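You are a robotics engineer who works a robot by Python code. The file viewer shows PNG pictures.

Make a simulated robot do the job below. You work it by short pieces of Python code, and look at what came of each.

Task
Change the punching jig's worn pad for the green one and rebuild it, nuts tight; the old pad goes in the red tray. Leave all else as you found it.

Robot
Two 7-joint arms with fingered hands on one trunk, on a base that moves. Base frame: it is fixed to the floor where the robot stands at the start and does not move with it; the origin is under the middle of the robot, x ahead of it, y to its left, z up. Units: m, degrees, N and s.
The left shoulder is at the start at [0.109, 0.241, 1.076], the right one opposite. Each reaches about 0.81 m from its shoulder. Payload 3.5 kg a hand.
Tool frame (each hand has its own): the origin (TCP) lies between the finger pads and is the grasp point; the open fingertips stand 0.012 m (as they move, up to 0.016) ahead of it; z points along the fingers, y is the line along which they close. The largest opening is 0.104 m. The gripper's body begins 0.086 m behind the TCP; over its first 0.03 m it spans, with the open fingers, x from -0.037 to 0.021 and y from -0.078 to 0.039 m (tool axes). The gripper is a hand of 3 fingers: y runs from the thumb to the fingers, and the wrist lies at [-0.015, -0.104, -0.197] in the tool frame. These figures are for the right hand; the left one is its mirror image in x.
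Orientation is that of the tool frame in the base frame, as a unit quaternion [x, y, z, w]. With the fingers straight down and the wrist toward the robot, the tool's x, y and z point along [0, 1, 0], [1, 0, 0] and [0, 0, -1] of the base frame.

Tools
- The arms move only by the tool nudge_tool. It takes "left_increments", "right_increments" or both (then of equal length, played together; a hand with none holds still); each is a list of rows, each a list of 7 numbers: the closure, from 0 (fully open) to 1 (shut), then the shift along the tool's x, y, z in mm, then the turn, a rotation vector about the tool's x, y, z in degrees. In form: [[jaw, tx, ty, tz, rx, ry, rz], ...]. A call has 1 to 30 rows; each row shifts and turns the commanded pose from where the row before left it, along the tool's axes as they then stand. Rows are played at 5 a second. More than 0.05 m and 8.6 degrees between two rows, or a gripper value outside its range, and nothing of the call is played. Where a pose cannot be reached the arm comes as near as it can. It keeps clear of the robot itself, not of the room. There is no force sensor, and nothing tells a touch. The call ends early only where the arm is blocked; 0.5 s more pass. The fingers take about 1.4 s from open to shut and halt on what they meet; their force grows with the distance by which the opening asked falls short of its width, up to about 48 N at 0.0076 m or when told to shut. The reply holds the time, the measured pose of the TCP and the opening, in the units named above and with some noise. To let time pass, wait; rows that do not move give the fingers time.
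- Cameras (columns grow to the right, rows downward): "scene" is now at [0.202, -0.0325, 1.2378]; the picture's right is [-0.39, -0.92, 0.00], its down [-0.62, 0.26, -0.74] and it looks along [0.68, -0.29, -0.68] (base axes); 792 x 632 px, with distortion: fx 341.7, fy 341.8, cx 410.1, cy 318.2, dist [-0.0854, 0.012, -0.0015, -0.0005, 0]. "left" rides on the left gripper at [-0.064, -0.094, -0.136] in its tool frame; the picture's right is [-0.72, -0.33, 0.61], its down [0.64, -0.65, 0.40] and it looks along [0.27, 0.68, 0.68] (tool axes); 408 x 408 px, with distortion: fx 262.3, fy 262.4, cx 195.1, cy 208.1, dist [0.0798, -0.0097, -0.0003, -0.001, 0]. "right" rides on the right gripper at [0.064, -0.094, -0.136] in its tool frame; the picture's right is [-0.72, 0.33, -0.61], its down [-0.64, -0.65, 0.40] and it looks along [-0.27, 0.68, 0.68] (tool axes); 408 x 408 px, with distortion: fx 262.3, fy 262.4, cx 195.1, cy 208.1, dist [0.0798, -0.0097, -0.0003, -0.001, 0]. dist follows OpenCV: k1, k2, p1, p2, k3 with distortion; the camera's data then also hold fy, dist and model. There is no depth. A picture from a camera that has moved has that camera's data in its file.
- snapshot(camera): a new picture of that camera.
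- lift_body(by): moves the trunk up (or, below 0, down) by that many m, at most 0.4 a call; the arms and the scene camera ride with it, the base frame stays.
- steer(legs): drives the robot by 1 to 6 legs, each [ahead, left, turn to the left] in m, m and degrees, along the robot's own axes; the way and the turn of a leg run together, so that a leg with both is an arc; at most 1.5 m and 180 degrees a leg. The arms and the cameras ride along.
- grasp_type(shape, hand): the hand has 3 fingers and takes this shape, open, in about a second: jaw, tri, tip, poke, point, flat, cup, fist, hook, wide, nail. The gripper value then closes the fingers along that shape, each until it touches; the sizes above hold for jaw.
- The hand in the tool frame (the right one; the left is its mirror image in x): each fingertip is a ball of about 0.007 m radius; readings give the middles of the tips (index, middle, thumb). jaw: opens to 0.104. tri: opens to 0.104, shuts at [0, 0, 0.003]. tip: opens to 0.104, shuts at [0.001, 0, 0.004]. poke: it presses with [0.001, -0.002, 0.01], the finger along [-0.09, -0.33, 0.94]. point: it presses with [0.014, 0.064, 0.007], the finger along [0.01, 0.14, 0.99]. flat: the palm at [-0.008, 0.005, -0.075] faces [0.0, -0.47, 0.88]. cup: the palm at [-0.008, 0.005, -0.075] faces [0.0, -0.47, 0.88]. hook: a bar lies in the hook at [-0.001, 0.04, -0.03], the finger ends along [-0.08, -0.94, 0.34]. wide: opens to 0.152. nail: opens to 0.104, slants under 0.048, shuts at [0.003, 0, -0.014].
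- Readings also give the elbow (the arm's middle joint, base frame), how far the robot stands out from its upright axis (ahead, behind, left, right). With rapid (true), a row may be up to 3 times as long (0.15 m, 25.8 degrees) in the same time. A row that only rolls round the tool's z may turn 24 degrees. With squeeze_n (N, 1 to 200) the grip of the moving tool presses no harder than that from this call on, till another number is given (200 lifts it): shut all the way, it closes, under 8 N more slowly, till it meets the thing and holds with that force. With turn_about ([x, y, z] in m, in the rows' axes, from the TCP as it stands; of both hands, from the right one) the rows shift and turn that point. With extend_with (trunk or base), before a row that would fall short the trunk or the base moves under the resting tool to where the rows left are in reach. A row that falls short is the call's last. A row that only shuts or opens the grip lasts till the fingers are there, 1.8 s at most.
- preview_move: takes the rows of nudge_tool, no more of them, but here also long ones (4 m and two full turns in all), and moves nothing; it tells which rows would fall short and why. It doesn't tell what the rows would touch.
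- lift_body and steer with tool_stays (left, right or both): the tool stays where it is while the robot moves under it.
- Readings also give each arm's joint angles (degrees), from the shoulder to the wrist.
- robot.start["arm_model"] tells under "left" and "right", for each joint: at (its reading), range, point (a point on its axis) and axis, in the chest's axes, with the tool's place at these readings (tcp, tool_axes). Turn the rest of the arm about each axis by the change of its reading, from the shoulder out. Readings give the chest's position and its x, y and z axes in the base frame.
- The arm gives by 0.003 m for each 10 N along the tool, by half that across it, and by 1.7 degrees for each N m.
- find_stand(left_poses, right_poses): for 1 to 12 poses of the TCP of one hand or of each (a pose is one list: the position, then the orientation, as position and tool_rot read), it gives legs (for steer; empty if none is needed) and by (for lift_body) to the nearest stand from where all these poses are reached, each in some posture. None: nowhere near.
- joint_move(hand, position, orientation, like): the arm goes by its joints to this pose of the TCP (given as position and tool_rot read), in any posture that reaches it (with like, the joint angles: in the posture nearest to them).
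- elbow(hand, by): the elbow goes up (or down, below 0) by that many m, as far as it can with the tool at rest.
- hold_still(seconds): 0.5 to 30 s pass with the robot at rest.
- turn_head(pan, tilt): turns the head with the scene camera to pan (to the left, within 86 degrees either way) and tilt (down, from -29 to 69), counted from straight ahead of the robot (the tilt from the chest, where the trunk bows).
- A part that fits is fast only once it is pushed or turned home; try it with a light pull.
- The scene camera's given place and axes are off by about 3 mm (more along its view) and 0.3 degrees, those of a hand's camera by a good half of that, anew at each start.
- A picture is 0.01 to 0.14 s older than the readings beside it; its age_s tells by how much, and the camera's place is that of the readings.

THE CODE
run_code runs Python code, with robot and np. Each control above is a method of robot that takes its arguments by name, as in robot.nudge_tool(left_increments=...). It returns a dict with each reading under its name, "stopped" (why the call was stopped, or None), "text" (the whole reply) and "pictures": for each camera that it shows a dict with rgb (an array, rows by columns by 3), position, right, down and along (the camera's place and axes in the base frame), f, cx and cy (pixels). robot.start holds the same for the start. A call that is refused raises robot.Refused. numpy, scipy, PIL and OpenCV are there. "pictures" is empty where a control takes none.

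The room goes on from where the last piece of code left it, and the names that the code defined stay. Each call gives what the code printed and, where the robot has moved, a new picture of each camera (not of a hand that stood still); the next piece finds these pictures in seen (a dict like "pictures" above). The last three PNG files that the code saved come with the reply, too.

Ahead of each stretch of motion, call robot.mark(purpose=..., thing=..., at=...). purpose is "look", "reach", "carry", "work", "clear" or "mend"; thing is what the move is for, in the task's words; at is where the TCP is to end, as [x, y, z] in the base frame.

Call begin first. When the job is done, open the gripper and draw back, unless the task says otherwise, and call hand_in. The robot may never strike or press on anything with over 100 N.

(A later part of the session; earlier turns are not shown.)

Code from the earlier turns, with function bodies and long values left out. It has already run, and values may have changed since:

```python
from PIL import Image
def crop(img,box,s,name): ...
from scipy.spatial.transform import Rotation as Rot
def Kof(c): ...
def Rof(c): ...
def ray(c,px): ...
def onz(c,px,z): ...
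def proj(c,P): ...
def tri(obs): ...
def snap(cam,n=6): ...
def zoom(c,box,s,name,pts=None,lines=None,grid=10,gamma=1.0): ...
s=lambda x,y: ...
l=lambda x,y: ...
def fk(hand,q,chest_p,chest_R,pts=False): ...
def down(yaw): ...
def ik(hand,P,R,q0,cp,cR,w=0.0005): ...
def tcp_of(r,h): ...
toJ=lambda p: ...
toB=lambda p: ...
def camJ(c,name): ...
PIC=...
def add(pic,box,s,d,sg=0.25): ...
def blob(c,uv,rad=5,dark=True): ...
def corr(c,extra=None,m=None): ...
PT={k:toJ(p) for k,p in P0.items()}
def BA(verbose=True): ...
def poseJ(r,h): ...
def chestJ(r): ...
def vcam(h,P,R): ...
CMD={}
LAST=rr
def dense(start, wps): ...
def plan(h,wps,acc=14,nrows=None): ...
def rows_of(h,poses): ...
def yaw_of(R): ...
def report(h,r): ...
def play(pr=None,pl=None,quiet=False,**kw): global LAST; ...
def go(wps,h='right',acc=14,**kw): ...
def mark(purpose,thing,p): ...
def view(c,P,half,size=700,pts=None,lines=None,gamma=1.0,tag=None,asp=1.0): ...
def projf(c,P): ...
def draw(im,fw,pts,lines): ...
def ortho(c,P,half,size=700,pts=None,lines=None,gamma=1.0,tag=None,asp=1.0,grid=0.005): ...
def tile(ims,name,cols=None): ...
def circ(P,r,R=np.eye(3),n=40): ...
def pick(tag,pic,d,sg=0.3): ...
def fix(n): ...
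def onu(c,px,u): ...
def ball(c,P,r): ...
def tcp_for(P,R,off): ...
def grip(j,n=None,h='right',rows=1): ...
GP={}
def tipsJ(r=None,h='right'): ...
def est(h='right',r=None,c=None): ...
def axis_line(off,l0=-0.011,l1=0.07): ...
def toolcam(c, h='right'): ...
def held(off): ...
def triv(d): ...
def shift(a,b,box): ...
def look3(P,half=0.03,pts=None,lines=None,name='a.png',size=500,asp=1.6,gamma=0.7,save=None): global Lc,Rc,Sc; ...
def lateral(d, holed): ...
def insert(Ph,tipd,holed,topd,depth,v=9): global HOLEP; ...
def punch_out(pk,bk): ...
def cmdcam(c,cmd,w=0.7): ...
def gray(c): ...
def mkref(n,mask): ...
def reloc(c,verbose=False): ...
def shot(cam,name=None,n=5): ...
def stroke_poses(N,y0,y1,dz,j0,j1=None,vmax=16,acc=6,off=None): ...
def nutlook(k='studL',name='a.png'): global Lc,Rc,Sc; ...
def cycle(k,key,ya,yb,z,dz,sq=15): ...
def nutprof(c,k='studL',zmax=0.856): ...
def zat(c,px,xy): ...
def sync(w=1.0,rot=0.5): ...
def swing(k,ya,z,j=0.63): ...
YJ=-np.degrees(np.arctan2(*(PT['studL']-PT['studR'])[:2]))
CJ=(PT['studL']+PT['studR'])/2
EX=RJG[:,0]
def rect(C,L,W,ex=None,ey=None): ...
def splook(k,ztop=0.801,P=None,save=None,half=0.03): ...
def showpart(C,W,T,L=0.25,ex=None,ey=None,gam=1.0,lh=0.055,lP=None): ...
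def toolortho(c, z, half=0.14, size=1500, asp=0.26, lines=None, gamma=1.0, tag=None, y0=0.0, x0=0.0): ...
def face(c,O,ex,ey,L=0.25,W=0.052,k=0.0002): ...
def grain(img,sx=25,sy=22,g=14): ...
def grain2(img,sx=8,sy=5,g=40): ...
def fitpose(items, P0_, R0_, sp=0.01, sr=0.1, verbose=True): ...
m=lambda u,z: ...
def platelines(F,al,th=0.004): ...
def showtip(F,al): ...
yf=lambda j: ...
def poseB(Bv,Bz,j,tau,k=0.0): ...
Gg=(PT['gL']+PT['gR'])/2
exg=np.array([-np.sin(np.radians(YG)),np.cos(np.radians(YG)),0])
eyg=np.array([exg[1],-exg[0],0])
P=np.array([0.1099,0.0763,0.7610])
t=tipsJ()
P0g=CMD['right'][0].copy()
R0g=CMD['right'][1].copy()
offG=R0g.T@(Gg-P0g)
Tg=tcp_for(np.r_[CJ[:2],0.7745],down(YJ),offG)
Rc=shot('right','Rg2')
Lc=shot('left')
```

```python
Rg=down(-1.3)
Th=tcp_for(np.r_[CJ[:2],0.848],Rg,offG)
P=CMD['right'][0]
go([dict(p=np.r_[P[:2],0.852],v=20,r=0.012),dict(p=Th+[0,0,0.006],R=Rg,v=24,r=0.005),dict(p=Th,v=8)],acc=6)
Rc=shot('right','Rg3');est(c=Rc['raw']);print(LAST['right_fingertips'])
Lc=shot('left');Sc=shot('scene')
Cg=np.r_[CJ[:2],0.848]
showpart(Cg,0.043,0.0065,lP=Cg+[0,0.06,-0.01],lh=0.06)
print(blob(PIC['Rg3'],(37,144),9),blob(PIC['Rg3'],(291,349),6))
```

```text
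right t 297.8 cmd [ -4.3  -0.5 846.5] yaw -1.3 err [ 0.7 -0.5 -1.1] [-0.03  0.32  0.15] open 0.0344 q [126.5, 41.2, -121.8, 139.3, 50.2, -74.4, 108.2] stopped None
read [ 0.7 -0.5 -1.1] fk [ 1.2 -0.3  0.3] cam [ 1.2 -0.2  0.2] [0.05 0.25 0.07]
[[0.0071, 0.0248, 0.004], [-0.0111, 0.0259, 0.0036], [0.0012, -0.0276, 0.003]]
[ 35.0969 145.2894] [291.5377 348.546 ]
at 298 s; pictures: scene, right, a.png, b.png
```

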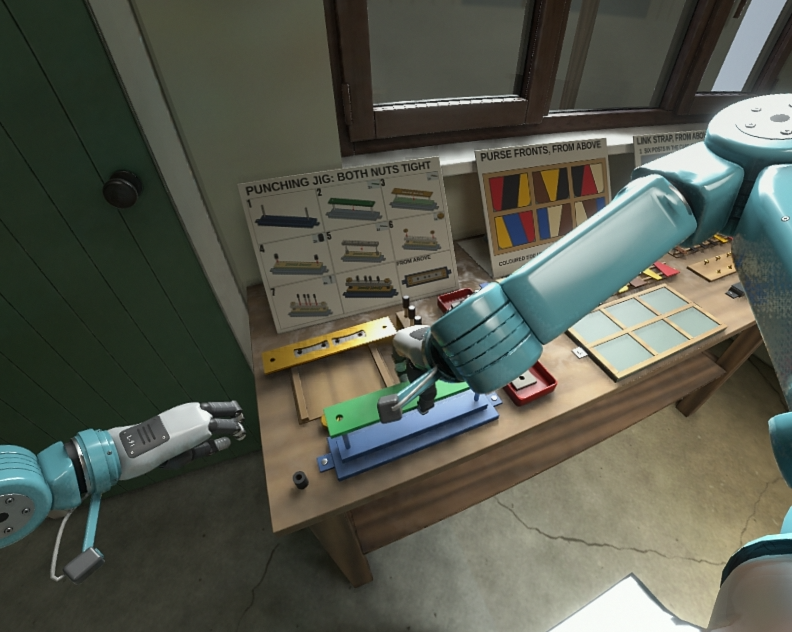

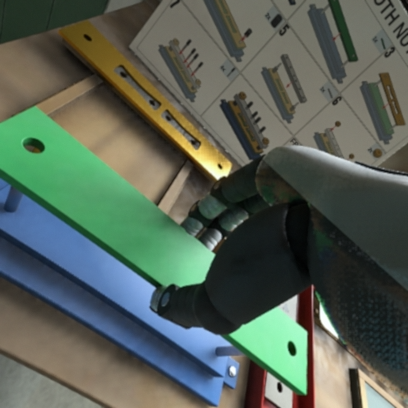

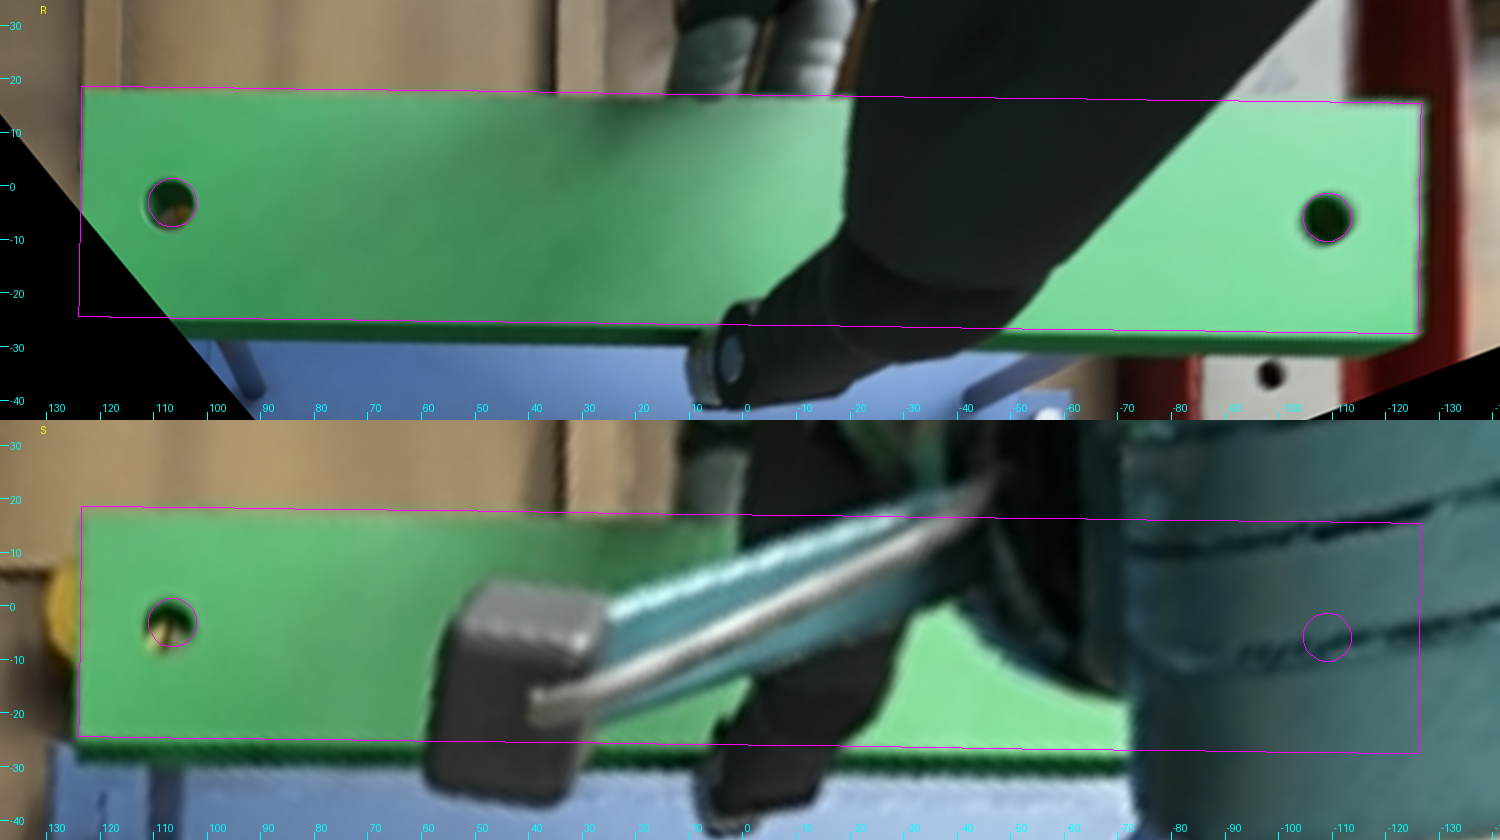

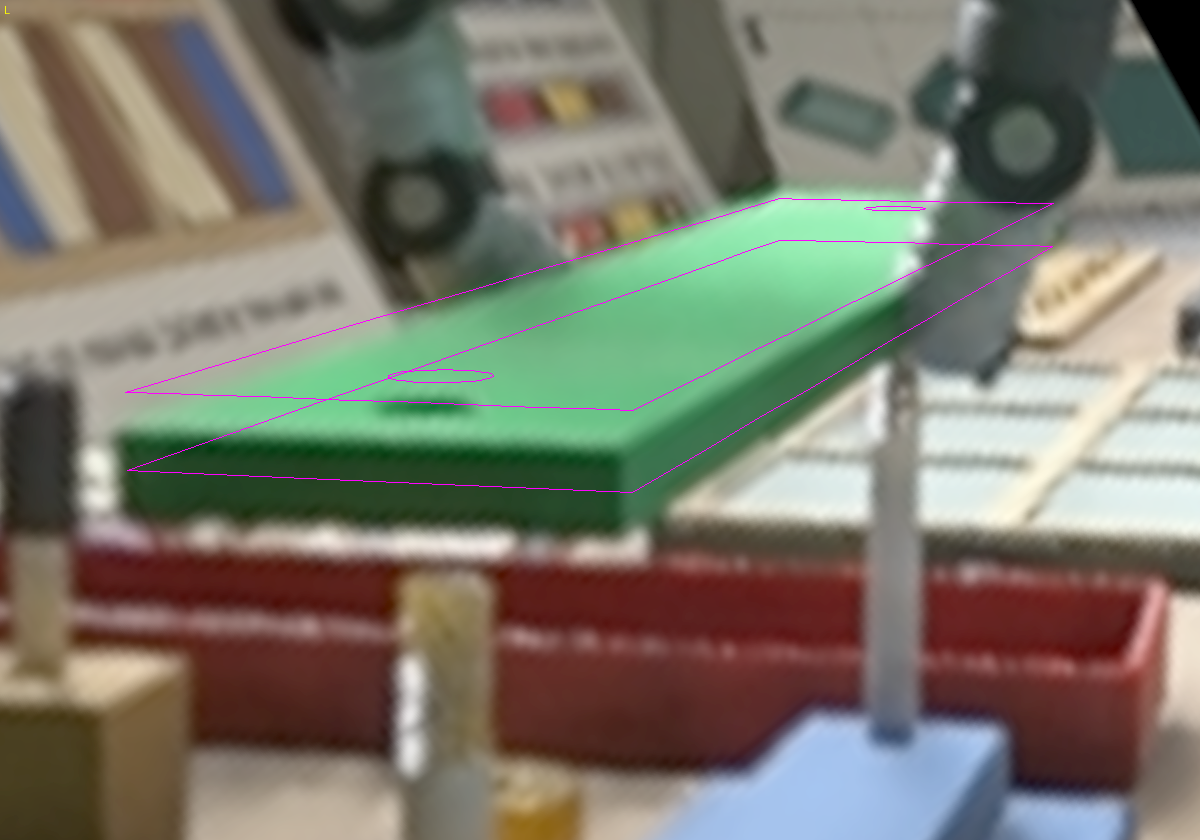

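```python
def studlines(k,z1=0.86,r=0.0039):
    P=PT[k][:2];return [np.array([np.r_[P,z] for z in np.linspace(0.7675,z1,10)]),circ(np.r_[P,0.8313],r),circ(np.r_[P,0.7675],r)]
def studviews(zc=0.815,half=0.016,size=300,asp=3.3,extra=[],gam=0.7,name='a.png'):
    ims=[]
    for c,k,t in((Rc,'studL','RL'),(Lc,'studL','LL'),(Sc,'studL','SL'),(Rc,'studR','RR'),(Lc,'studR','LR')):
        ims.append(view(c,np.r_[PT[k][:2],zc],half,size,asp=asp,lines=studlines(k)+extra,gamma=gam,tag=t))
    tile(ims,name)
studviews()
for c in (Rc,Lc,Sc): print(c['position'])
```

```text
[-0.0951  0.0649  0.9828]
[-0.0852  0.3636  0.8808]
[-0.259   0.1152  1.2371]
at 298 s; pictures: a.png
```

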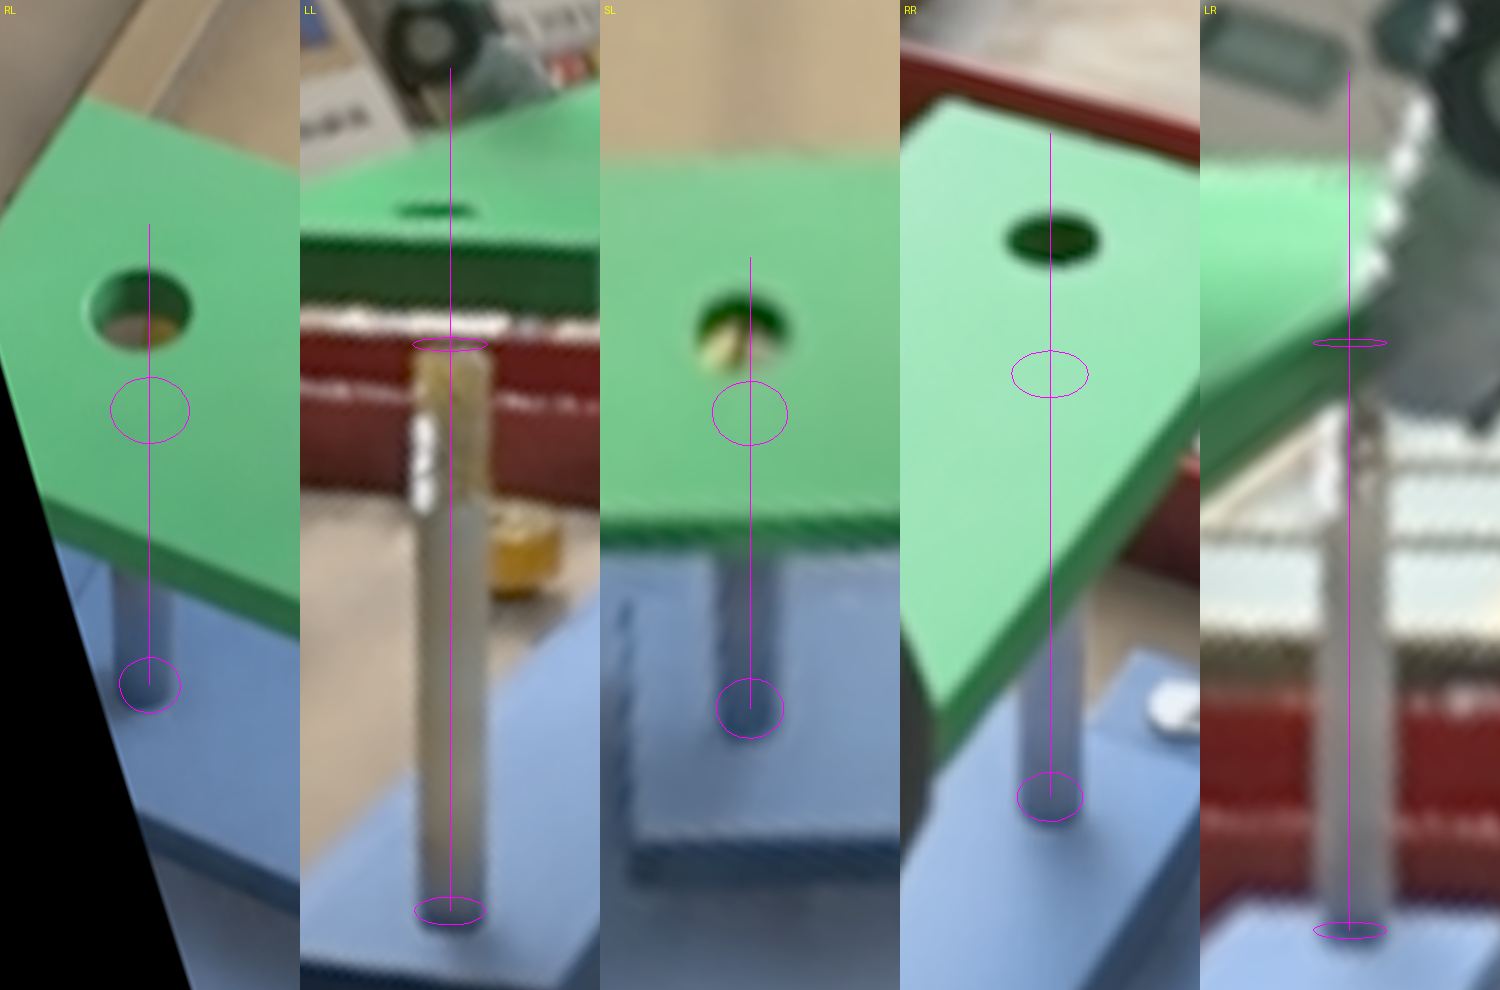

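```python
def adj(dv=0,du=0,dz=0,dyaw=0,dpitch=0,droll=0,about=None,v=6,acc=4,jaw=None):
    # mm, deg; dpitch about +v (raises the left end), droll about +u; turns about a point (default: jig centre at TCP height)
    p,R,j=CMD['right'];A=np.r_[CJ[:2],p[2]] if about is None else np.array(about)
    Q=Rot.from_rotvec([dpitch,droll,dyaw],degrees=True).as_matrix()
    return go([dict(p=A+Q@(p-A)+np.array([dv,du,dz])*1e-3,R=Q@R,v=v,jaw=j if jaw is None else jaw)],acc=acc)
def shots(save=None):
    global Rc,Lc,Sc
    Rc=shot('right',save);Lc=shot('left');Sc=shot('scene');est(c=Rc['raw']);print(LAST['right_fingertips'])
adj(-0.5,-0.75,-4.5,0.57)
shots('Rg4');studviews()
```

```text
right t 298.4 cmd [ -4.8  -1.2 842. ] yaw -0.7 err [-0.1 -1.7 -0.5] [ 0.06  0.25 -0.01] open 0.0344 q [125.8, 41.4, -122.2, 139.4, 49.1, -74.1, 108.0] stopped None
read [-0.1 -1.7 -0.5] fk [ 0.6 -0.1  0.3] cam [ 0.3 -0.   1. ] [0.02 0.4  0.08]
[[0.0071, 0.0248, 0.004], [-0.0111, 0.0259, 0.0036], [0.0012, -0.0276, 0.003]]
at 298 s; pictures: scene, right, a.png
```

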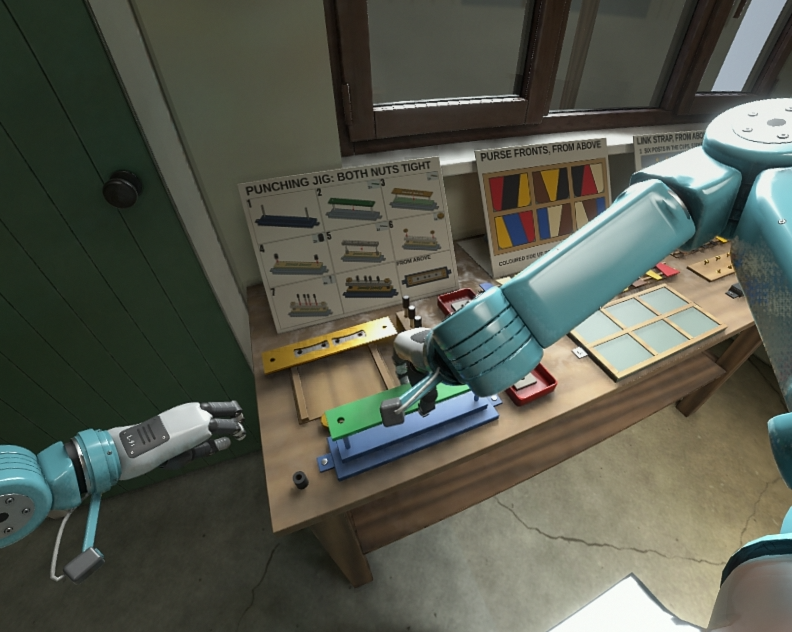

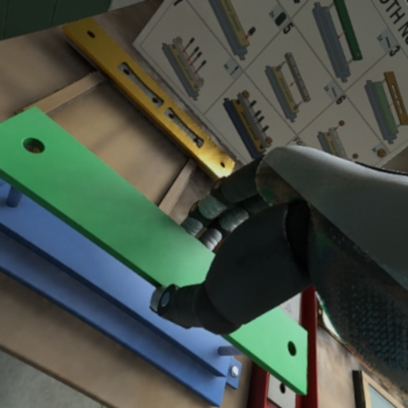

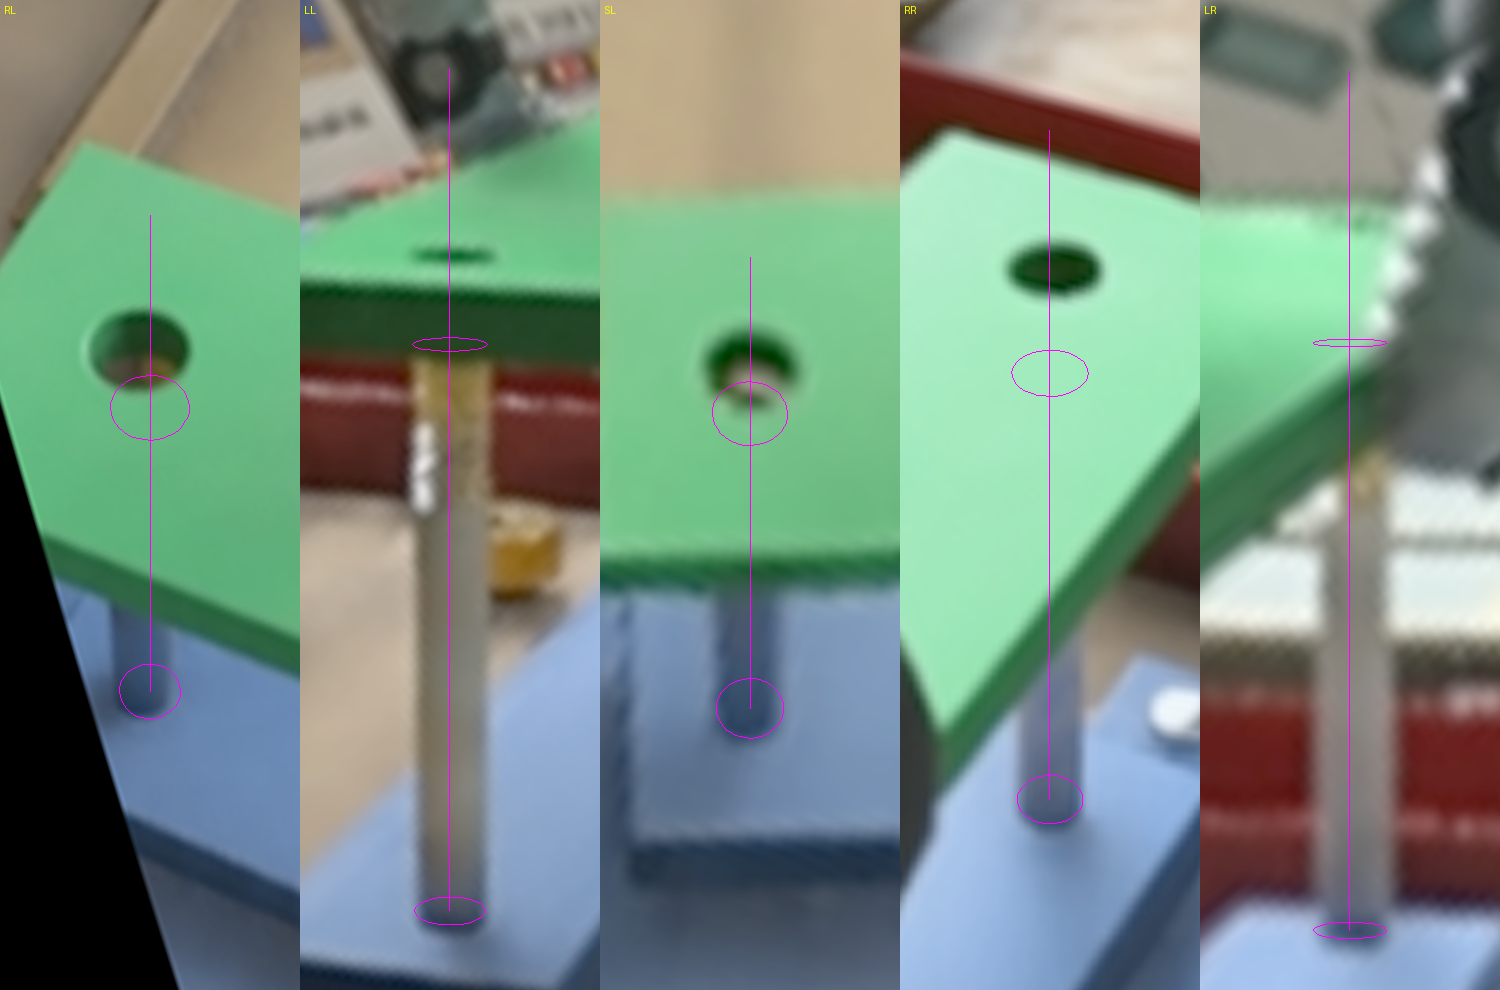

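```python
adj(0.1,0.1,-16,0,v=4)
shots('Rg5');studviews()
print(blob(PIC['Rg4'],(35,145),9),blob(PIC['Rg5'],(35,145),9))
```

```text
right t 299.8 cmd [ -4.7  -1.1 826. ] yaw -0.7 err [-0.7 -0.4  0.6] [ 0.06  0.25 -0.01] open 0.0344 q [125.1, 40.5, -124.0, 139.4, 46.6, -73.8, 110.0] stopped None
read [-0.7 -0.4  0.6] fk [-0.7 -1.2  0. ] cam [ 1.4 -0.7  1.8] [ 0.01  0.4  -0.04]
[[0.0071, 0.0248, 0.004], [-0.0111, 0.0259, 0.0036], [0.0012, -0.0276, 0.003]]
[ 34.2224 145.3534] [ 25.7201 143.2871]
at 300 s; pictures: scene, right, a.png
```

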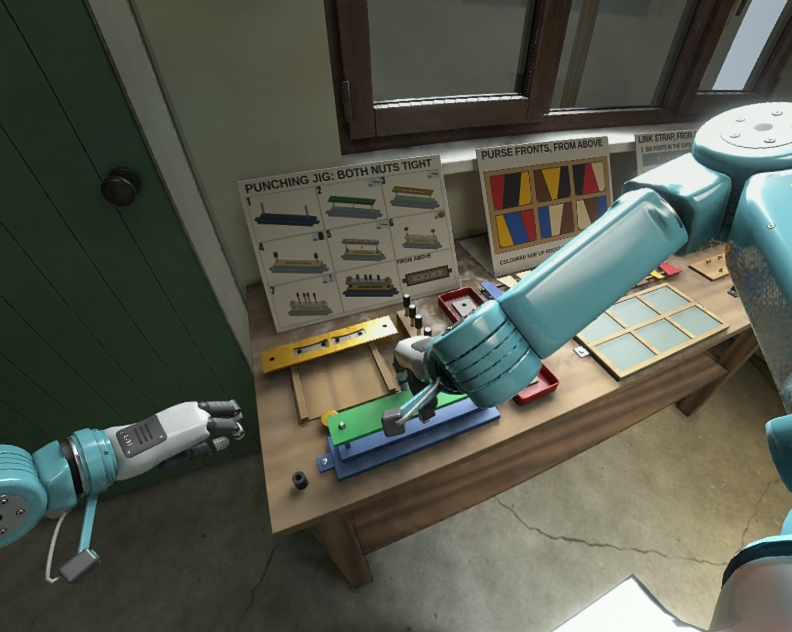

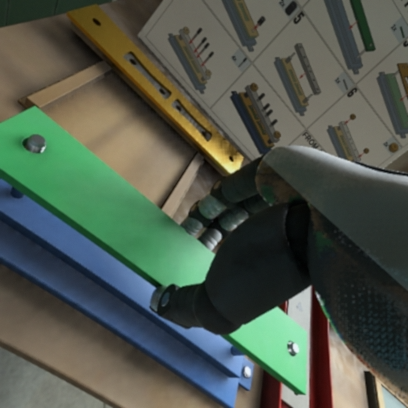

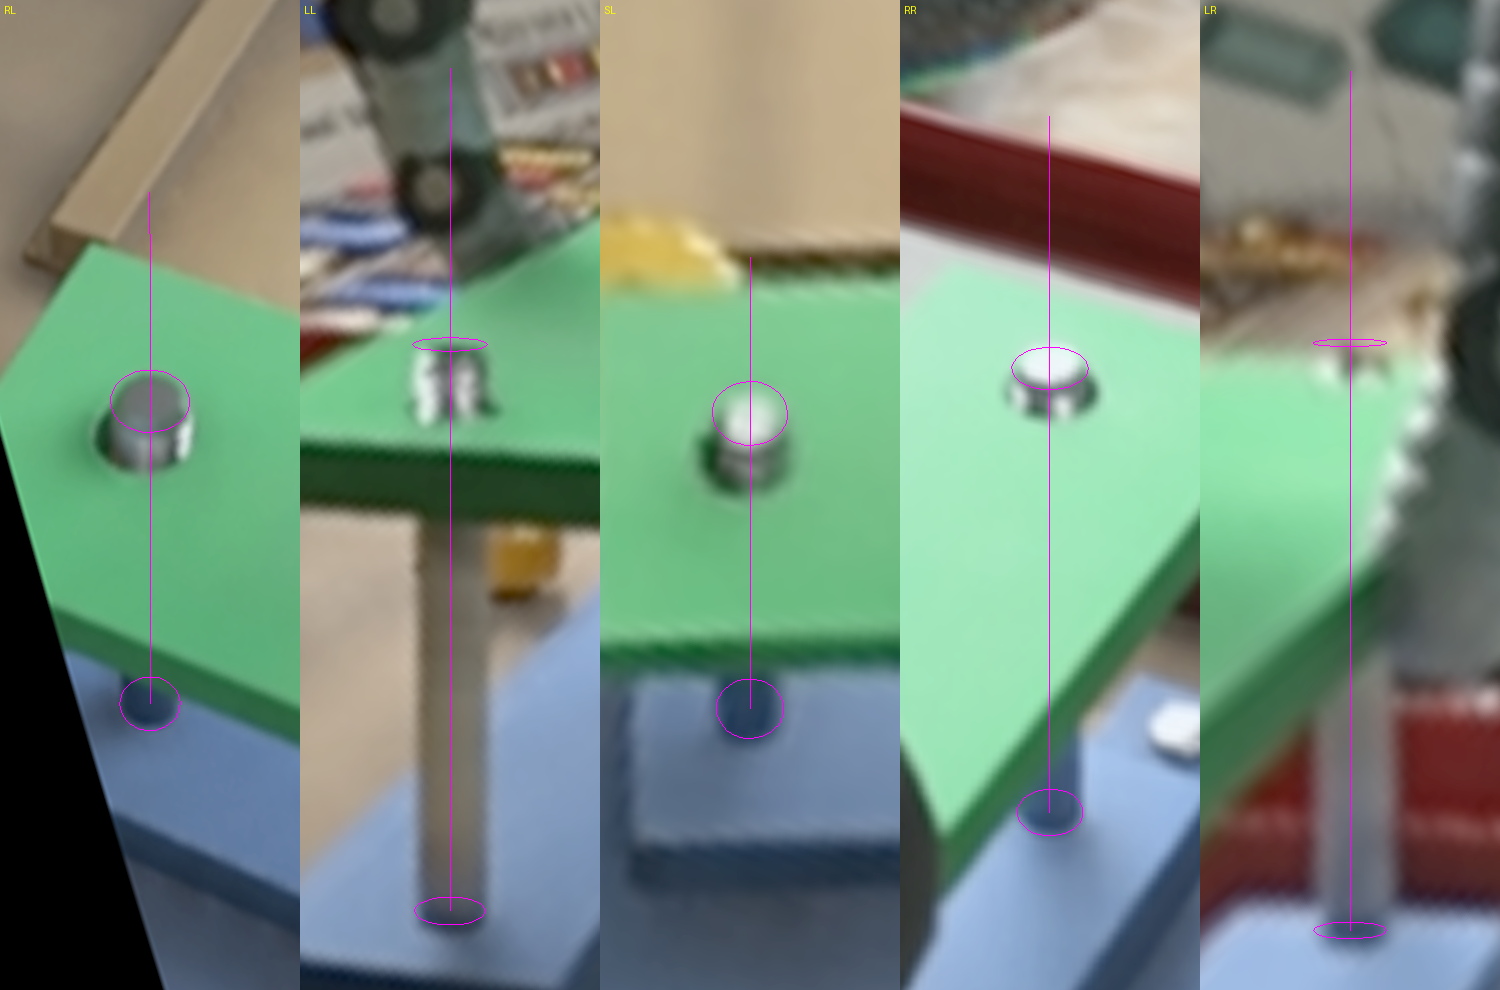

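```python
adj(0,0,-52.5,0,dpitch=0.9,v=12,acc=5)
shots('Rg6');studviews(zc=0.795)
```

```text
right t 301.6 cmd [ -4.7  -1.1 773.5] yaw -0.7 err [-1.6 -0.1  3.3] [ 0.1  -0.23 -0.01] open 0.025 q [112.7, 40.3, -125.2, 136.0, 33.6, -74.4, 112.6] stopped None
read [-1.6 -0.1  3.3] fk [-2.9  0.3  2.1] cam [-2.9  0.2  3. ] [ 0.12 -0.3  -0.13]
[[0.0059, 0.0155, 0.0021], [-0.0106, 0.01, 0.0005], [0.0004, -0.0168, 0.0019]]
at 302 s; pictures: scene, right, a.png
```

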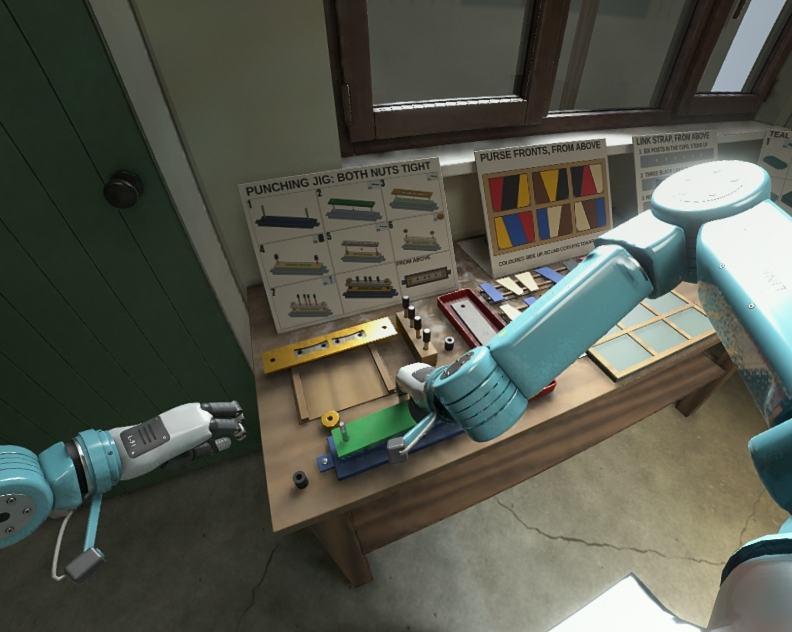

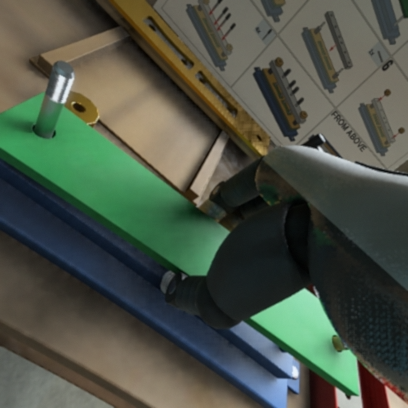

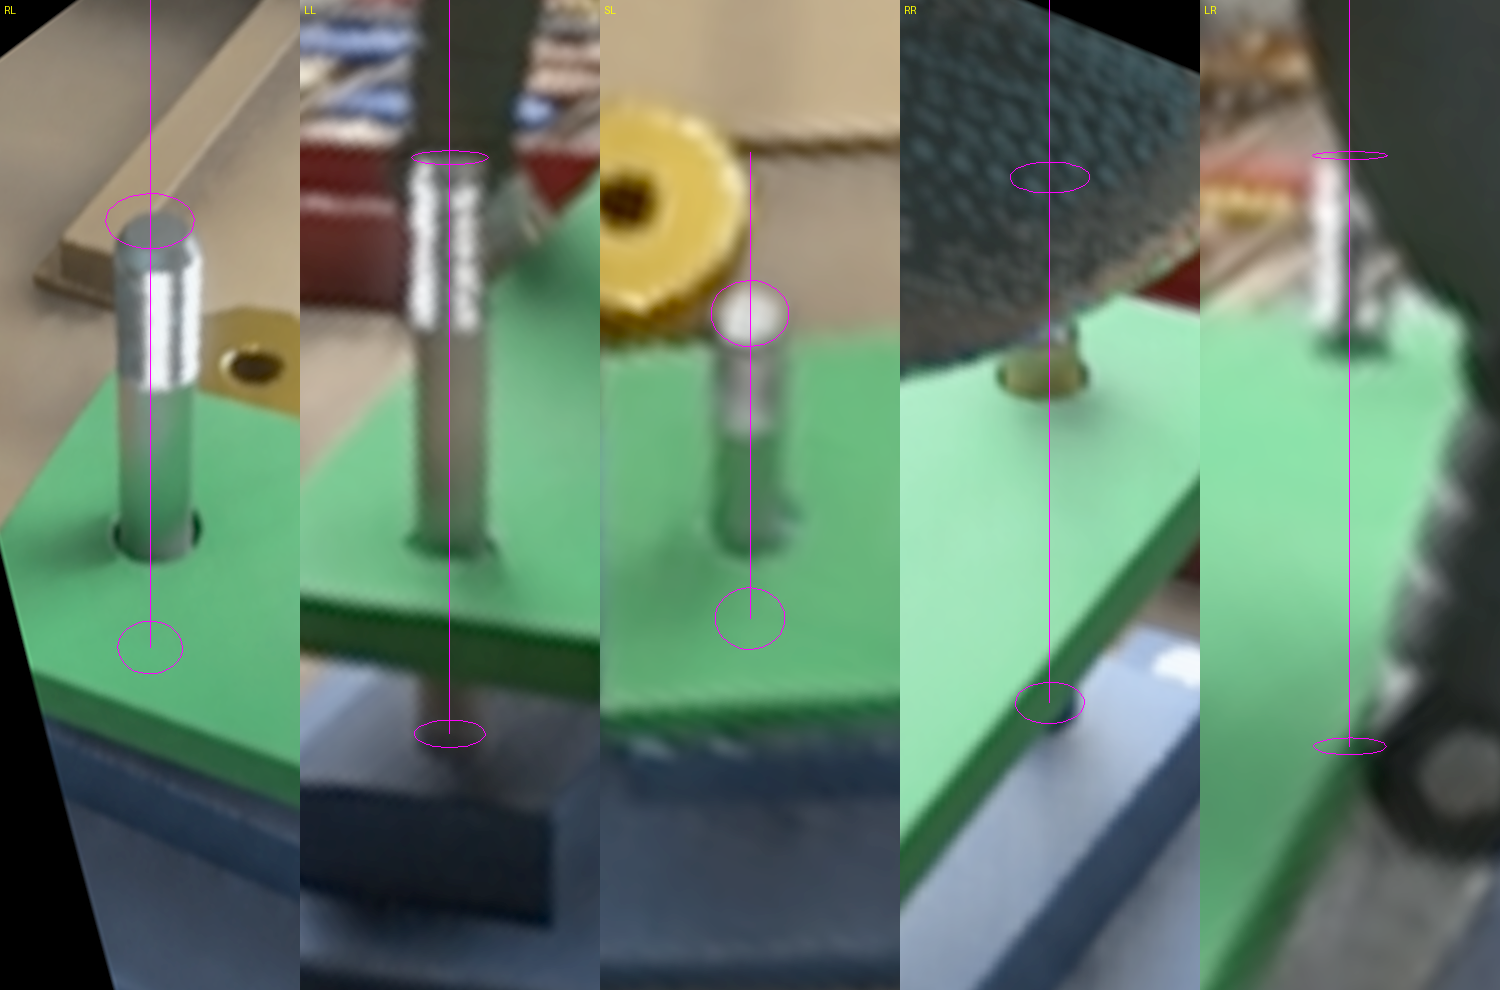

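```python
t=tipsJ()
print(np.round(t,4))
a=view(Lc,np.r_[CJ[:2],0.80]+[0,0.04,0],0.06,900,lines=[ball(Lc,p+[-0.002,0,0.003],0.007) for p in t],asp=0.9,gamma=0.7,tag='L')
b=Image.fromarray(Rc['rgb']).resize((816,816),Image.BICUBIC)
tile([a,b],'a.png')
```

```text
[[ 0.0109  0.0046  0.7715]
 [ 0.0051 -0.0118  0.7729]
 [-0.0215 -0.0005  0.7717]]
at 302 s; pictures: a.png
```

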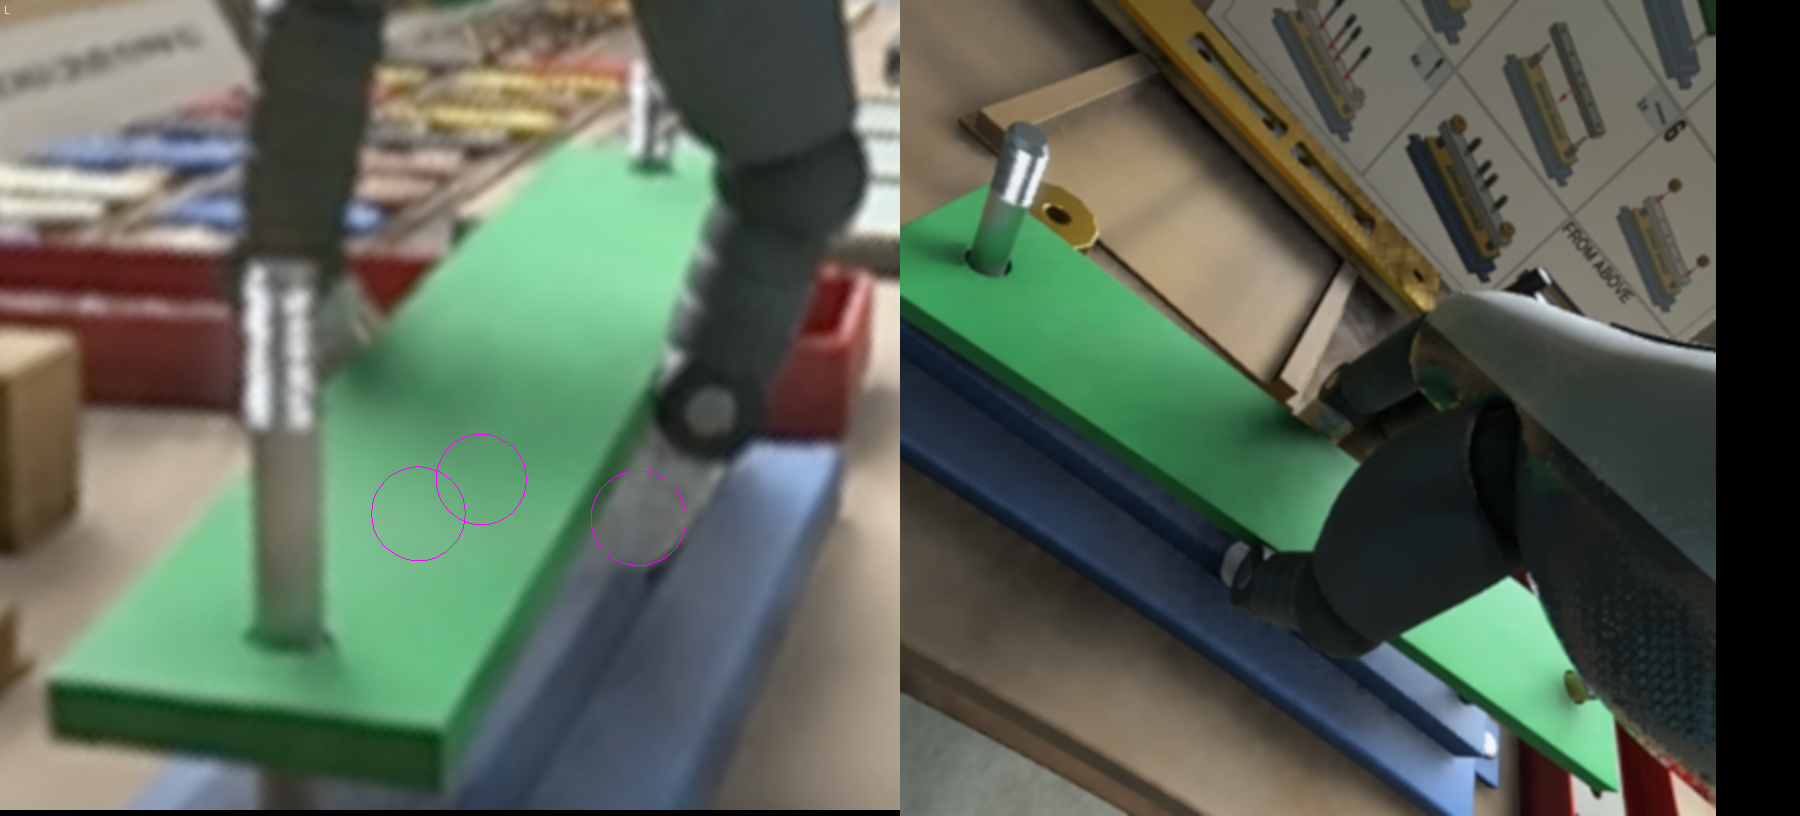

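```python
P=CMD['right'][0]
mark('mend','green pad',P+[0,0,0.003])
go([dict(p=P+[0,0,0.003],jaw=0.42,v=3)],acc=3)
grip(0.42,rows=1)
shots('Rg7')
t=tipsJ()
a=view(Lc,np.r_[CJ[:2],0.80]+[0,0.04,0],0.06,900,lines=[ball(Lc,p,0.007) for p in t],asp=0.9,gamma=0.7,tag='L')
b=Image.fromarray(Rc['rgb']).resize((816,816),Image.BICUBIC)
tile([a,b],'a.png')
```

```text
right t 302.5 cmd [ -4.7  -1.1 776.5] yaw -0.7 err [ 0.3 -0.5 -0.3] [-0.    0.    0.15] open 0.0354 q [113.0, 40.4, -125.1, 135.8, 34.2, -74.1, 112.1] stopped None
right t 303.1 cmd [ -4.7  -1.1 776.5] yaw -0.7 err [ 0.2 -0.6  0.1] [-0.    0.    0.15] open 0.0583 q [113.1, 40.5, -125.1, 135.7, 34.4, -74.0, 112.0] stopped None
tips [[0.0056, 0.0367, 0.0042], [-0.0105, 0.0369, 0.0039], [-0.0001, -0.0377, 0.0038]]
read [ 0.2 -0.6  0.1] fk [-0.8 -0.   0.8] cam [-0.2 -0.8  1.4] [ 0.18 -0.08  0.04]
[[0.0056, 0.0367, 0.0042], [-0.0105, 0.0369, 0.0039], [-0.0001, -0.0377, 0.0038]]
at 303 s; pictures: scene, right, a.png
```

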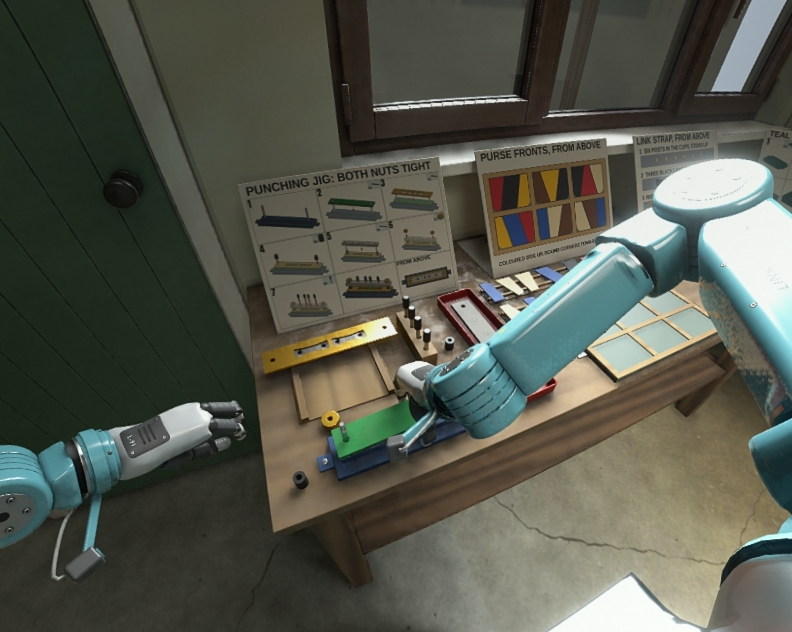

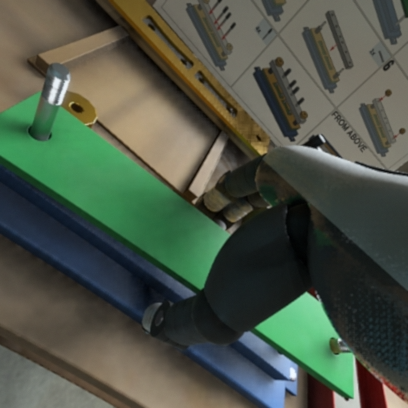

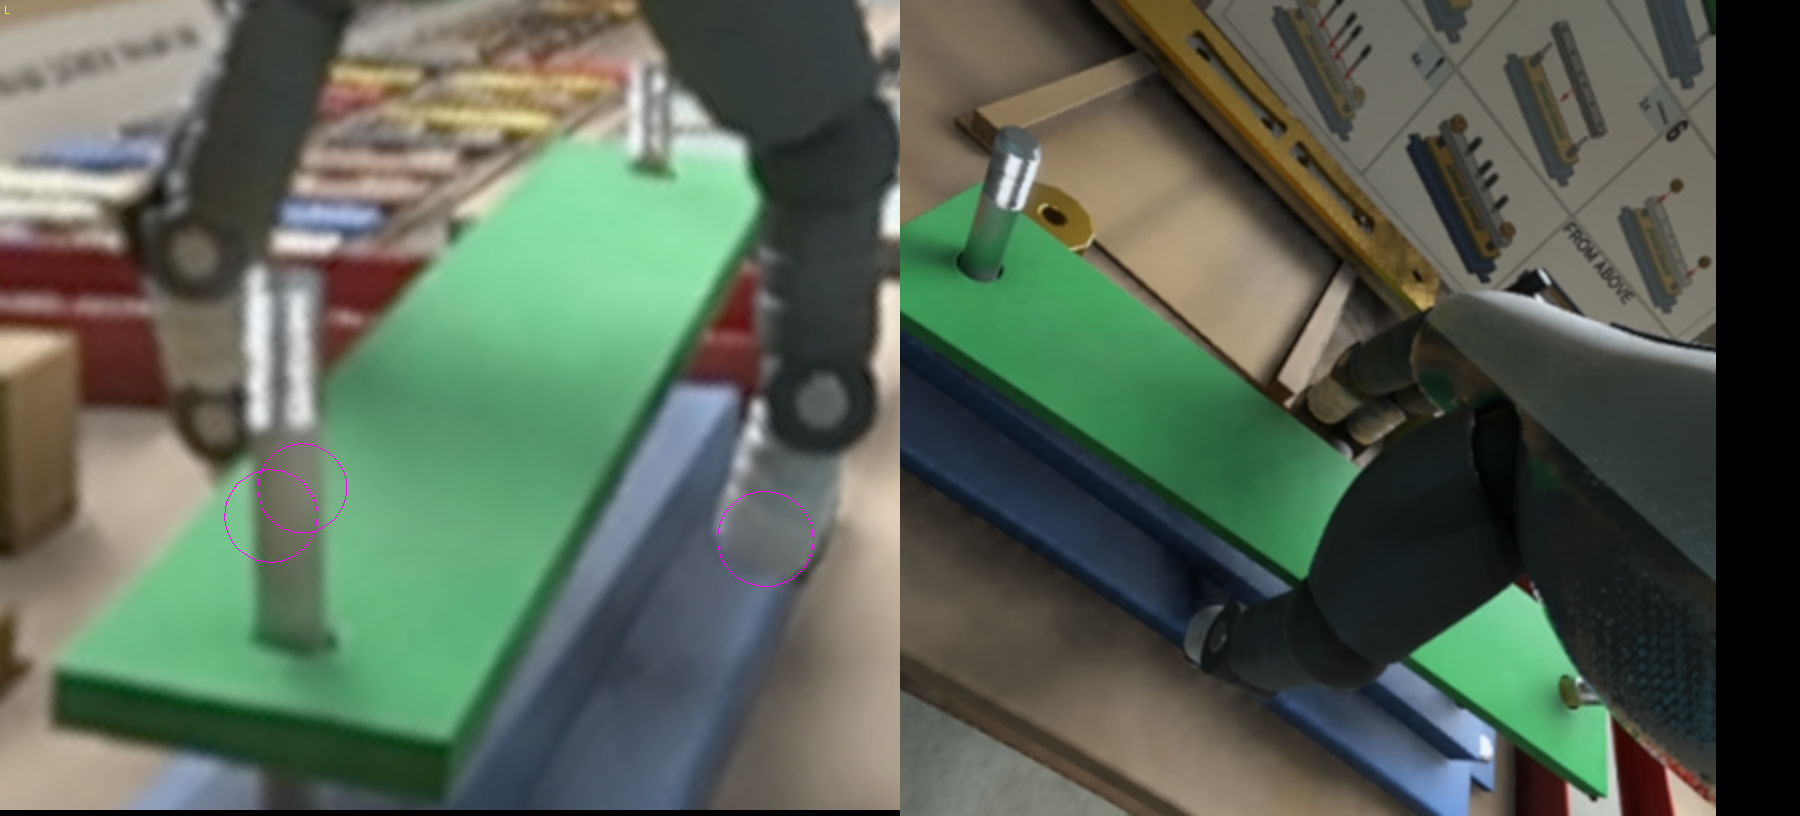

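```python
P=CMD['right'][0];Rj=down(YJ)
Q=np.r_[CJ[:2],0]-0.079*EX
mark('mend','green pad',Q+[0,0,0.786])
go([dict(p=np.r_[P[:2],0.818],jaw=0.42,v=25,r=0.004),dict(p=np.r_[P[:2],0.832]-0.01*EX,R=Rj,jaw=0.55,v=25,r=0.008),dict(p=Q+[0,0,0.832],jaw=1.0,v=20,r=0.006),dict(p=Q+[0,0,0.8135],jaw=1.0,v=6)],acc=8,squeeze_n=15)
shots('Rg8')
def side():
    t=tipsJ()
    a=view(Lc,np.r_[CJ[:2],0.80]+[0,0.04,0],0.06,900,lines=[ball(Lc,p,0.007) for p in t],asp=0.9,gamma=0.7,tag='L')
    b=Image.fromarray(Rc['rgb']).resize((816,816),Image.BICUBIC)
    tile([a,b],'a.png')
side()
```

```text
right t 306.0 cmd [ -5.5 -80.3 813.5] yaw -0.7 err [-0.8 -0.9  0.1] [0.22 0.27 0.15] open 0.0 q [120.0, 62.1, -124.6, 140.8, 39.3, -68.6, 93.1] stopped None
read [-0.8 -0.9  0.1] fk [-1.4 -0.2  0.6] cam [0.1 1.3 1.5] [ 0.24  0.31 -0.01]
[[0.0061, 0.0033, 0.004], [-0.0112, 0.0033, 0.0046], [0.0002, -0.0072, 0.0032]]
at 306 s; pictures: scene, right, a.png
```

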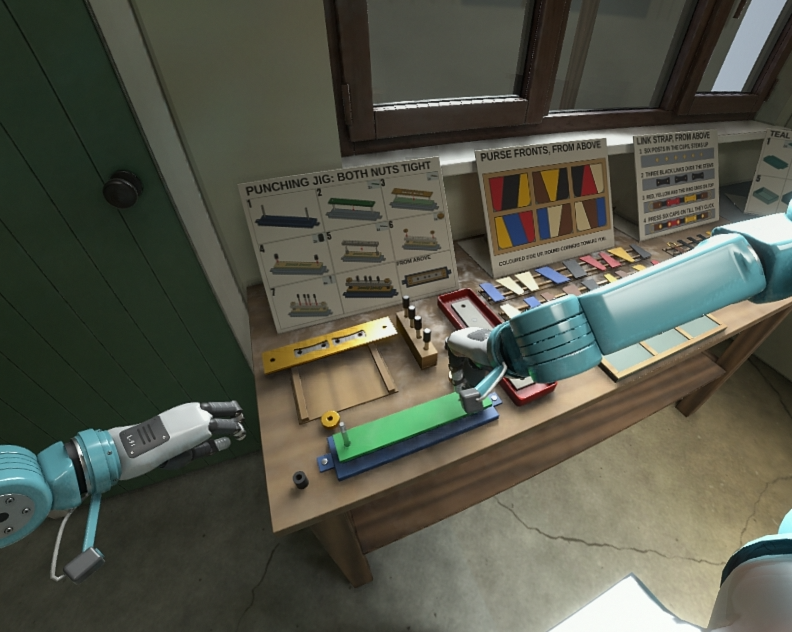

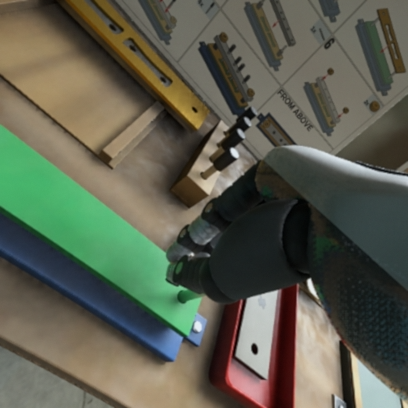

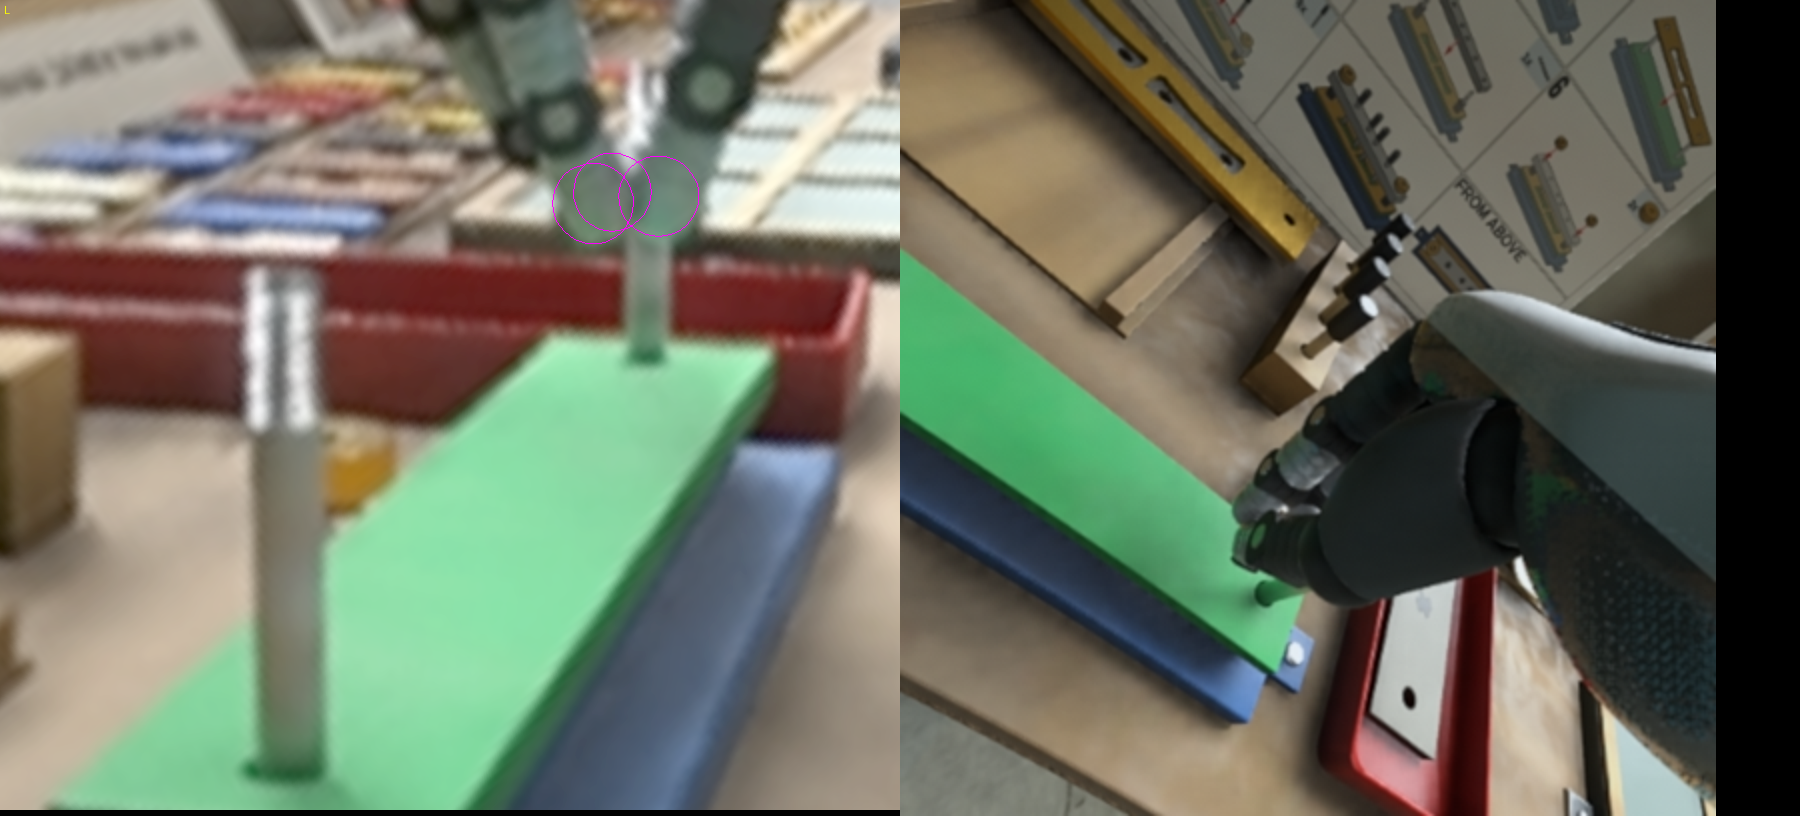

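```python
Cg=np.r_[CJ[:2],0.7745]
ln=[rect(Cg,0.25,0.043),rect(Cg-[0,0,0.007],0.25,0.043)]
tile([view(Lc,Cg+0.11*EX,0.035,750,lines=ln,asp=0.8,gamma=0.7),view(Lc,Cg-0.11*EX,0.035,750,lines=ln,asp=0.8,gamma=0.7),view(Sc,Cg+0.11*EX,0.035,750,lines=ln,asp=0.8,gamma=0.7),view(Rc,Cg-0.11*EX,0.035,750,lines=ln,asp=0.8,gamma=0.7)],'c.png',2)
Cp=np.array([0.2063,0.0802,0.775]);YP=0.1
def axes(y):
    e=np.array([-np.sin(np.radians(y)),np.cos(np.radians(y)),0]);return e,np.array([e[1],-e[0],0])
exp_,eyp=axes(YP)
showpart(Cp,0.052,0.004,ex=exp_,ey=eyp,lP=Cp+[0,-0.03,0],lh=0.08)
```

```text
at 306 s; pictures: c.png, a.png, b.png
```

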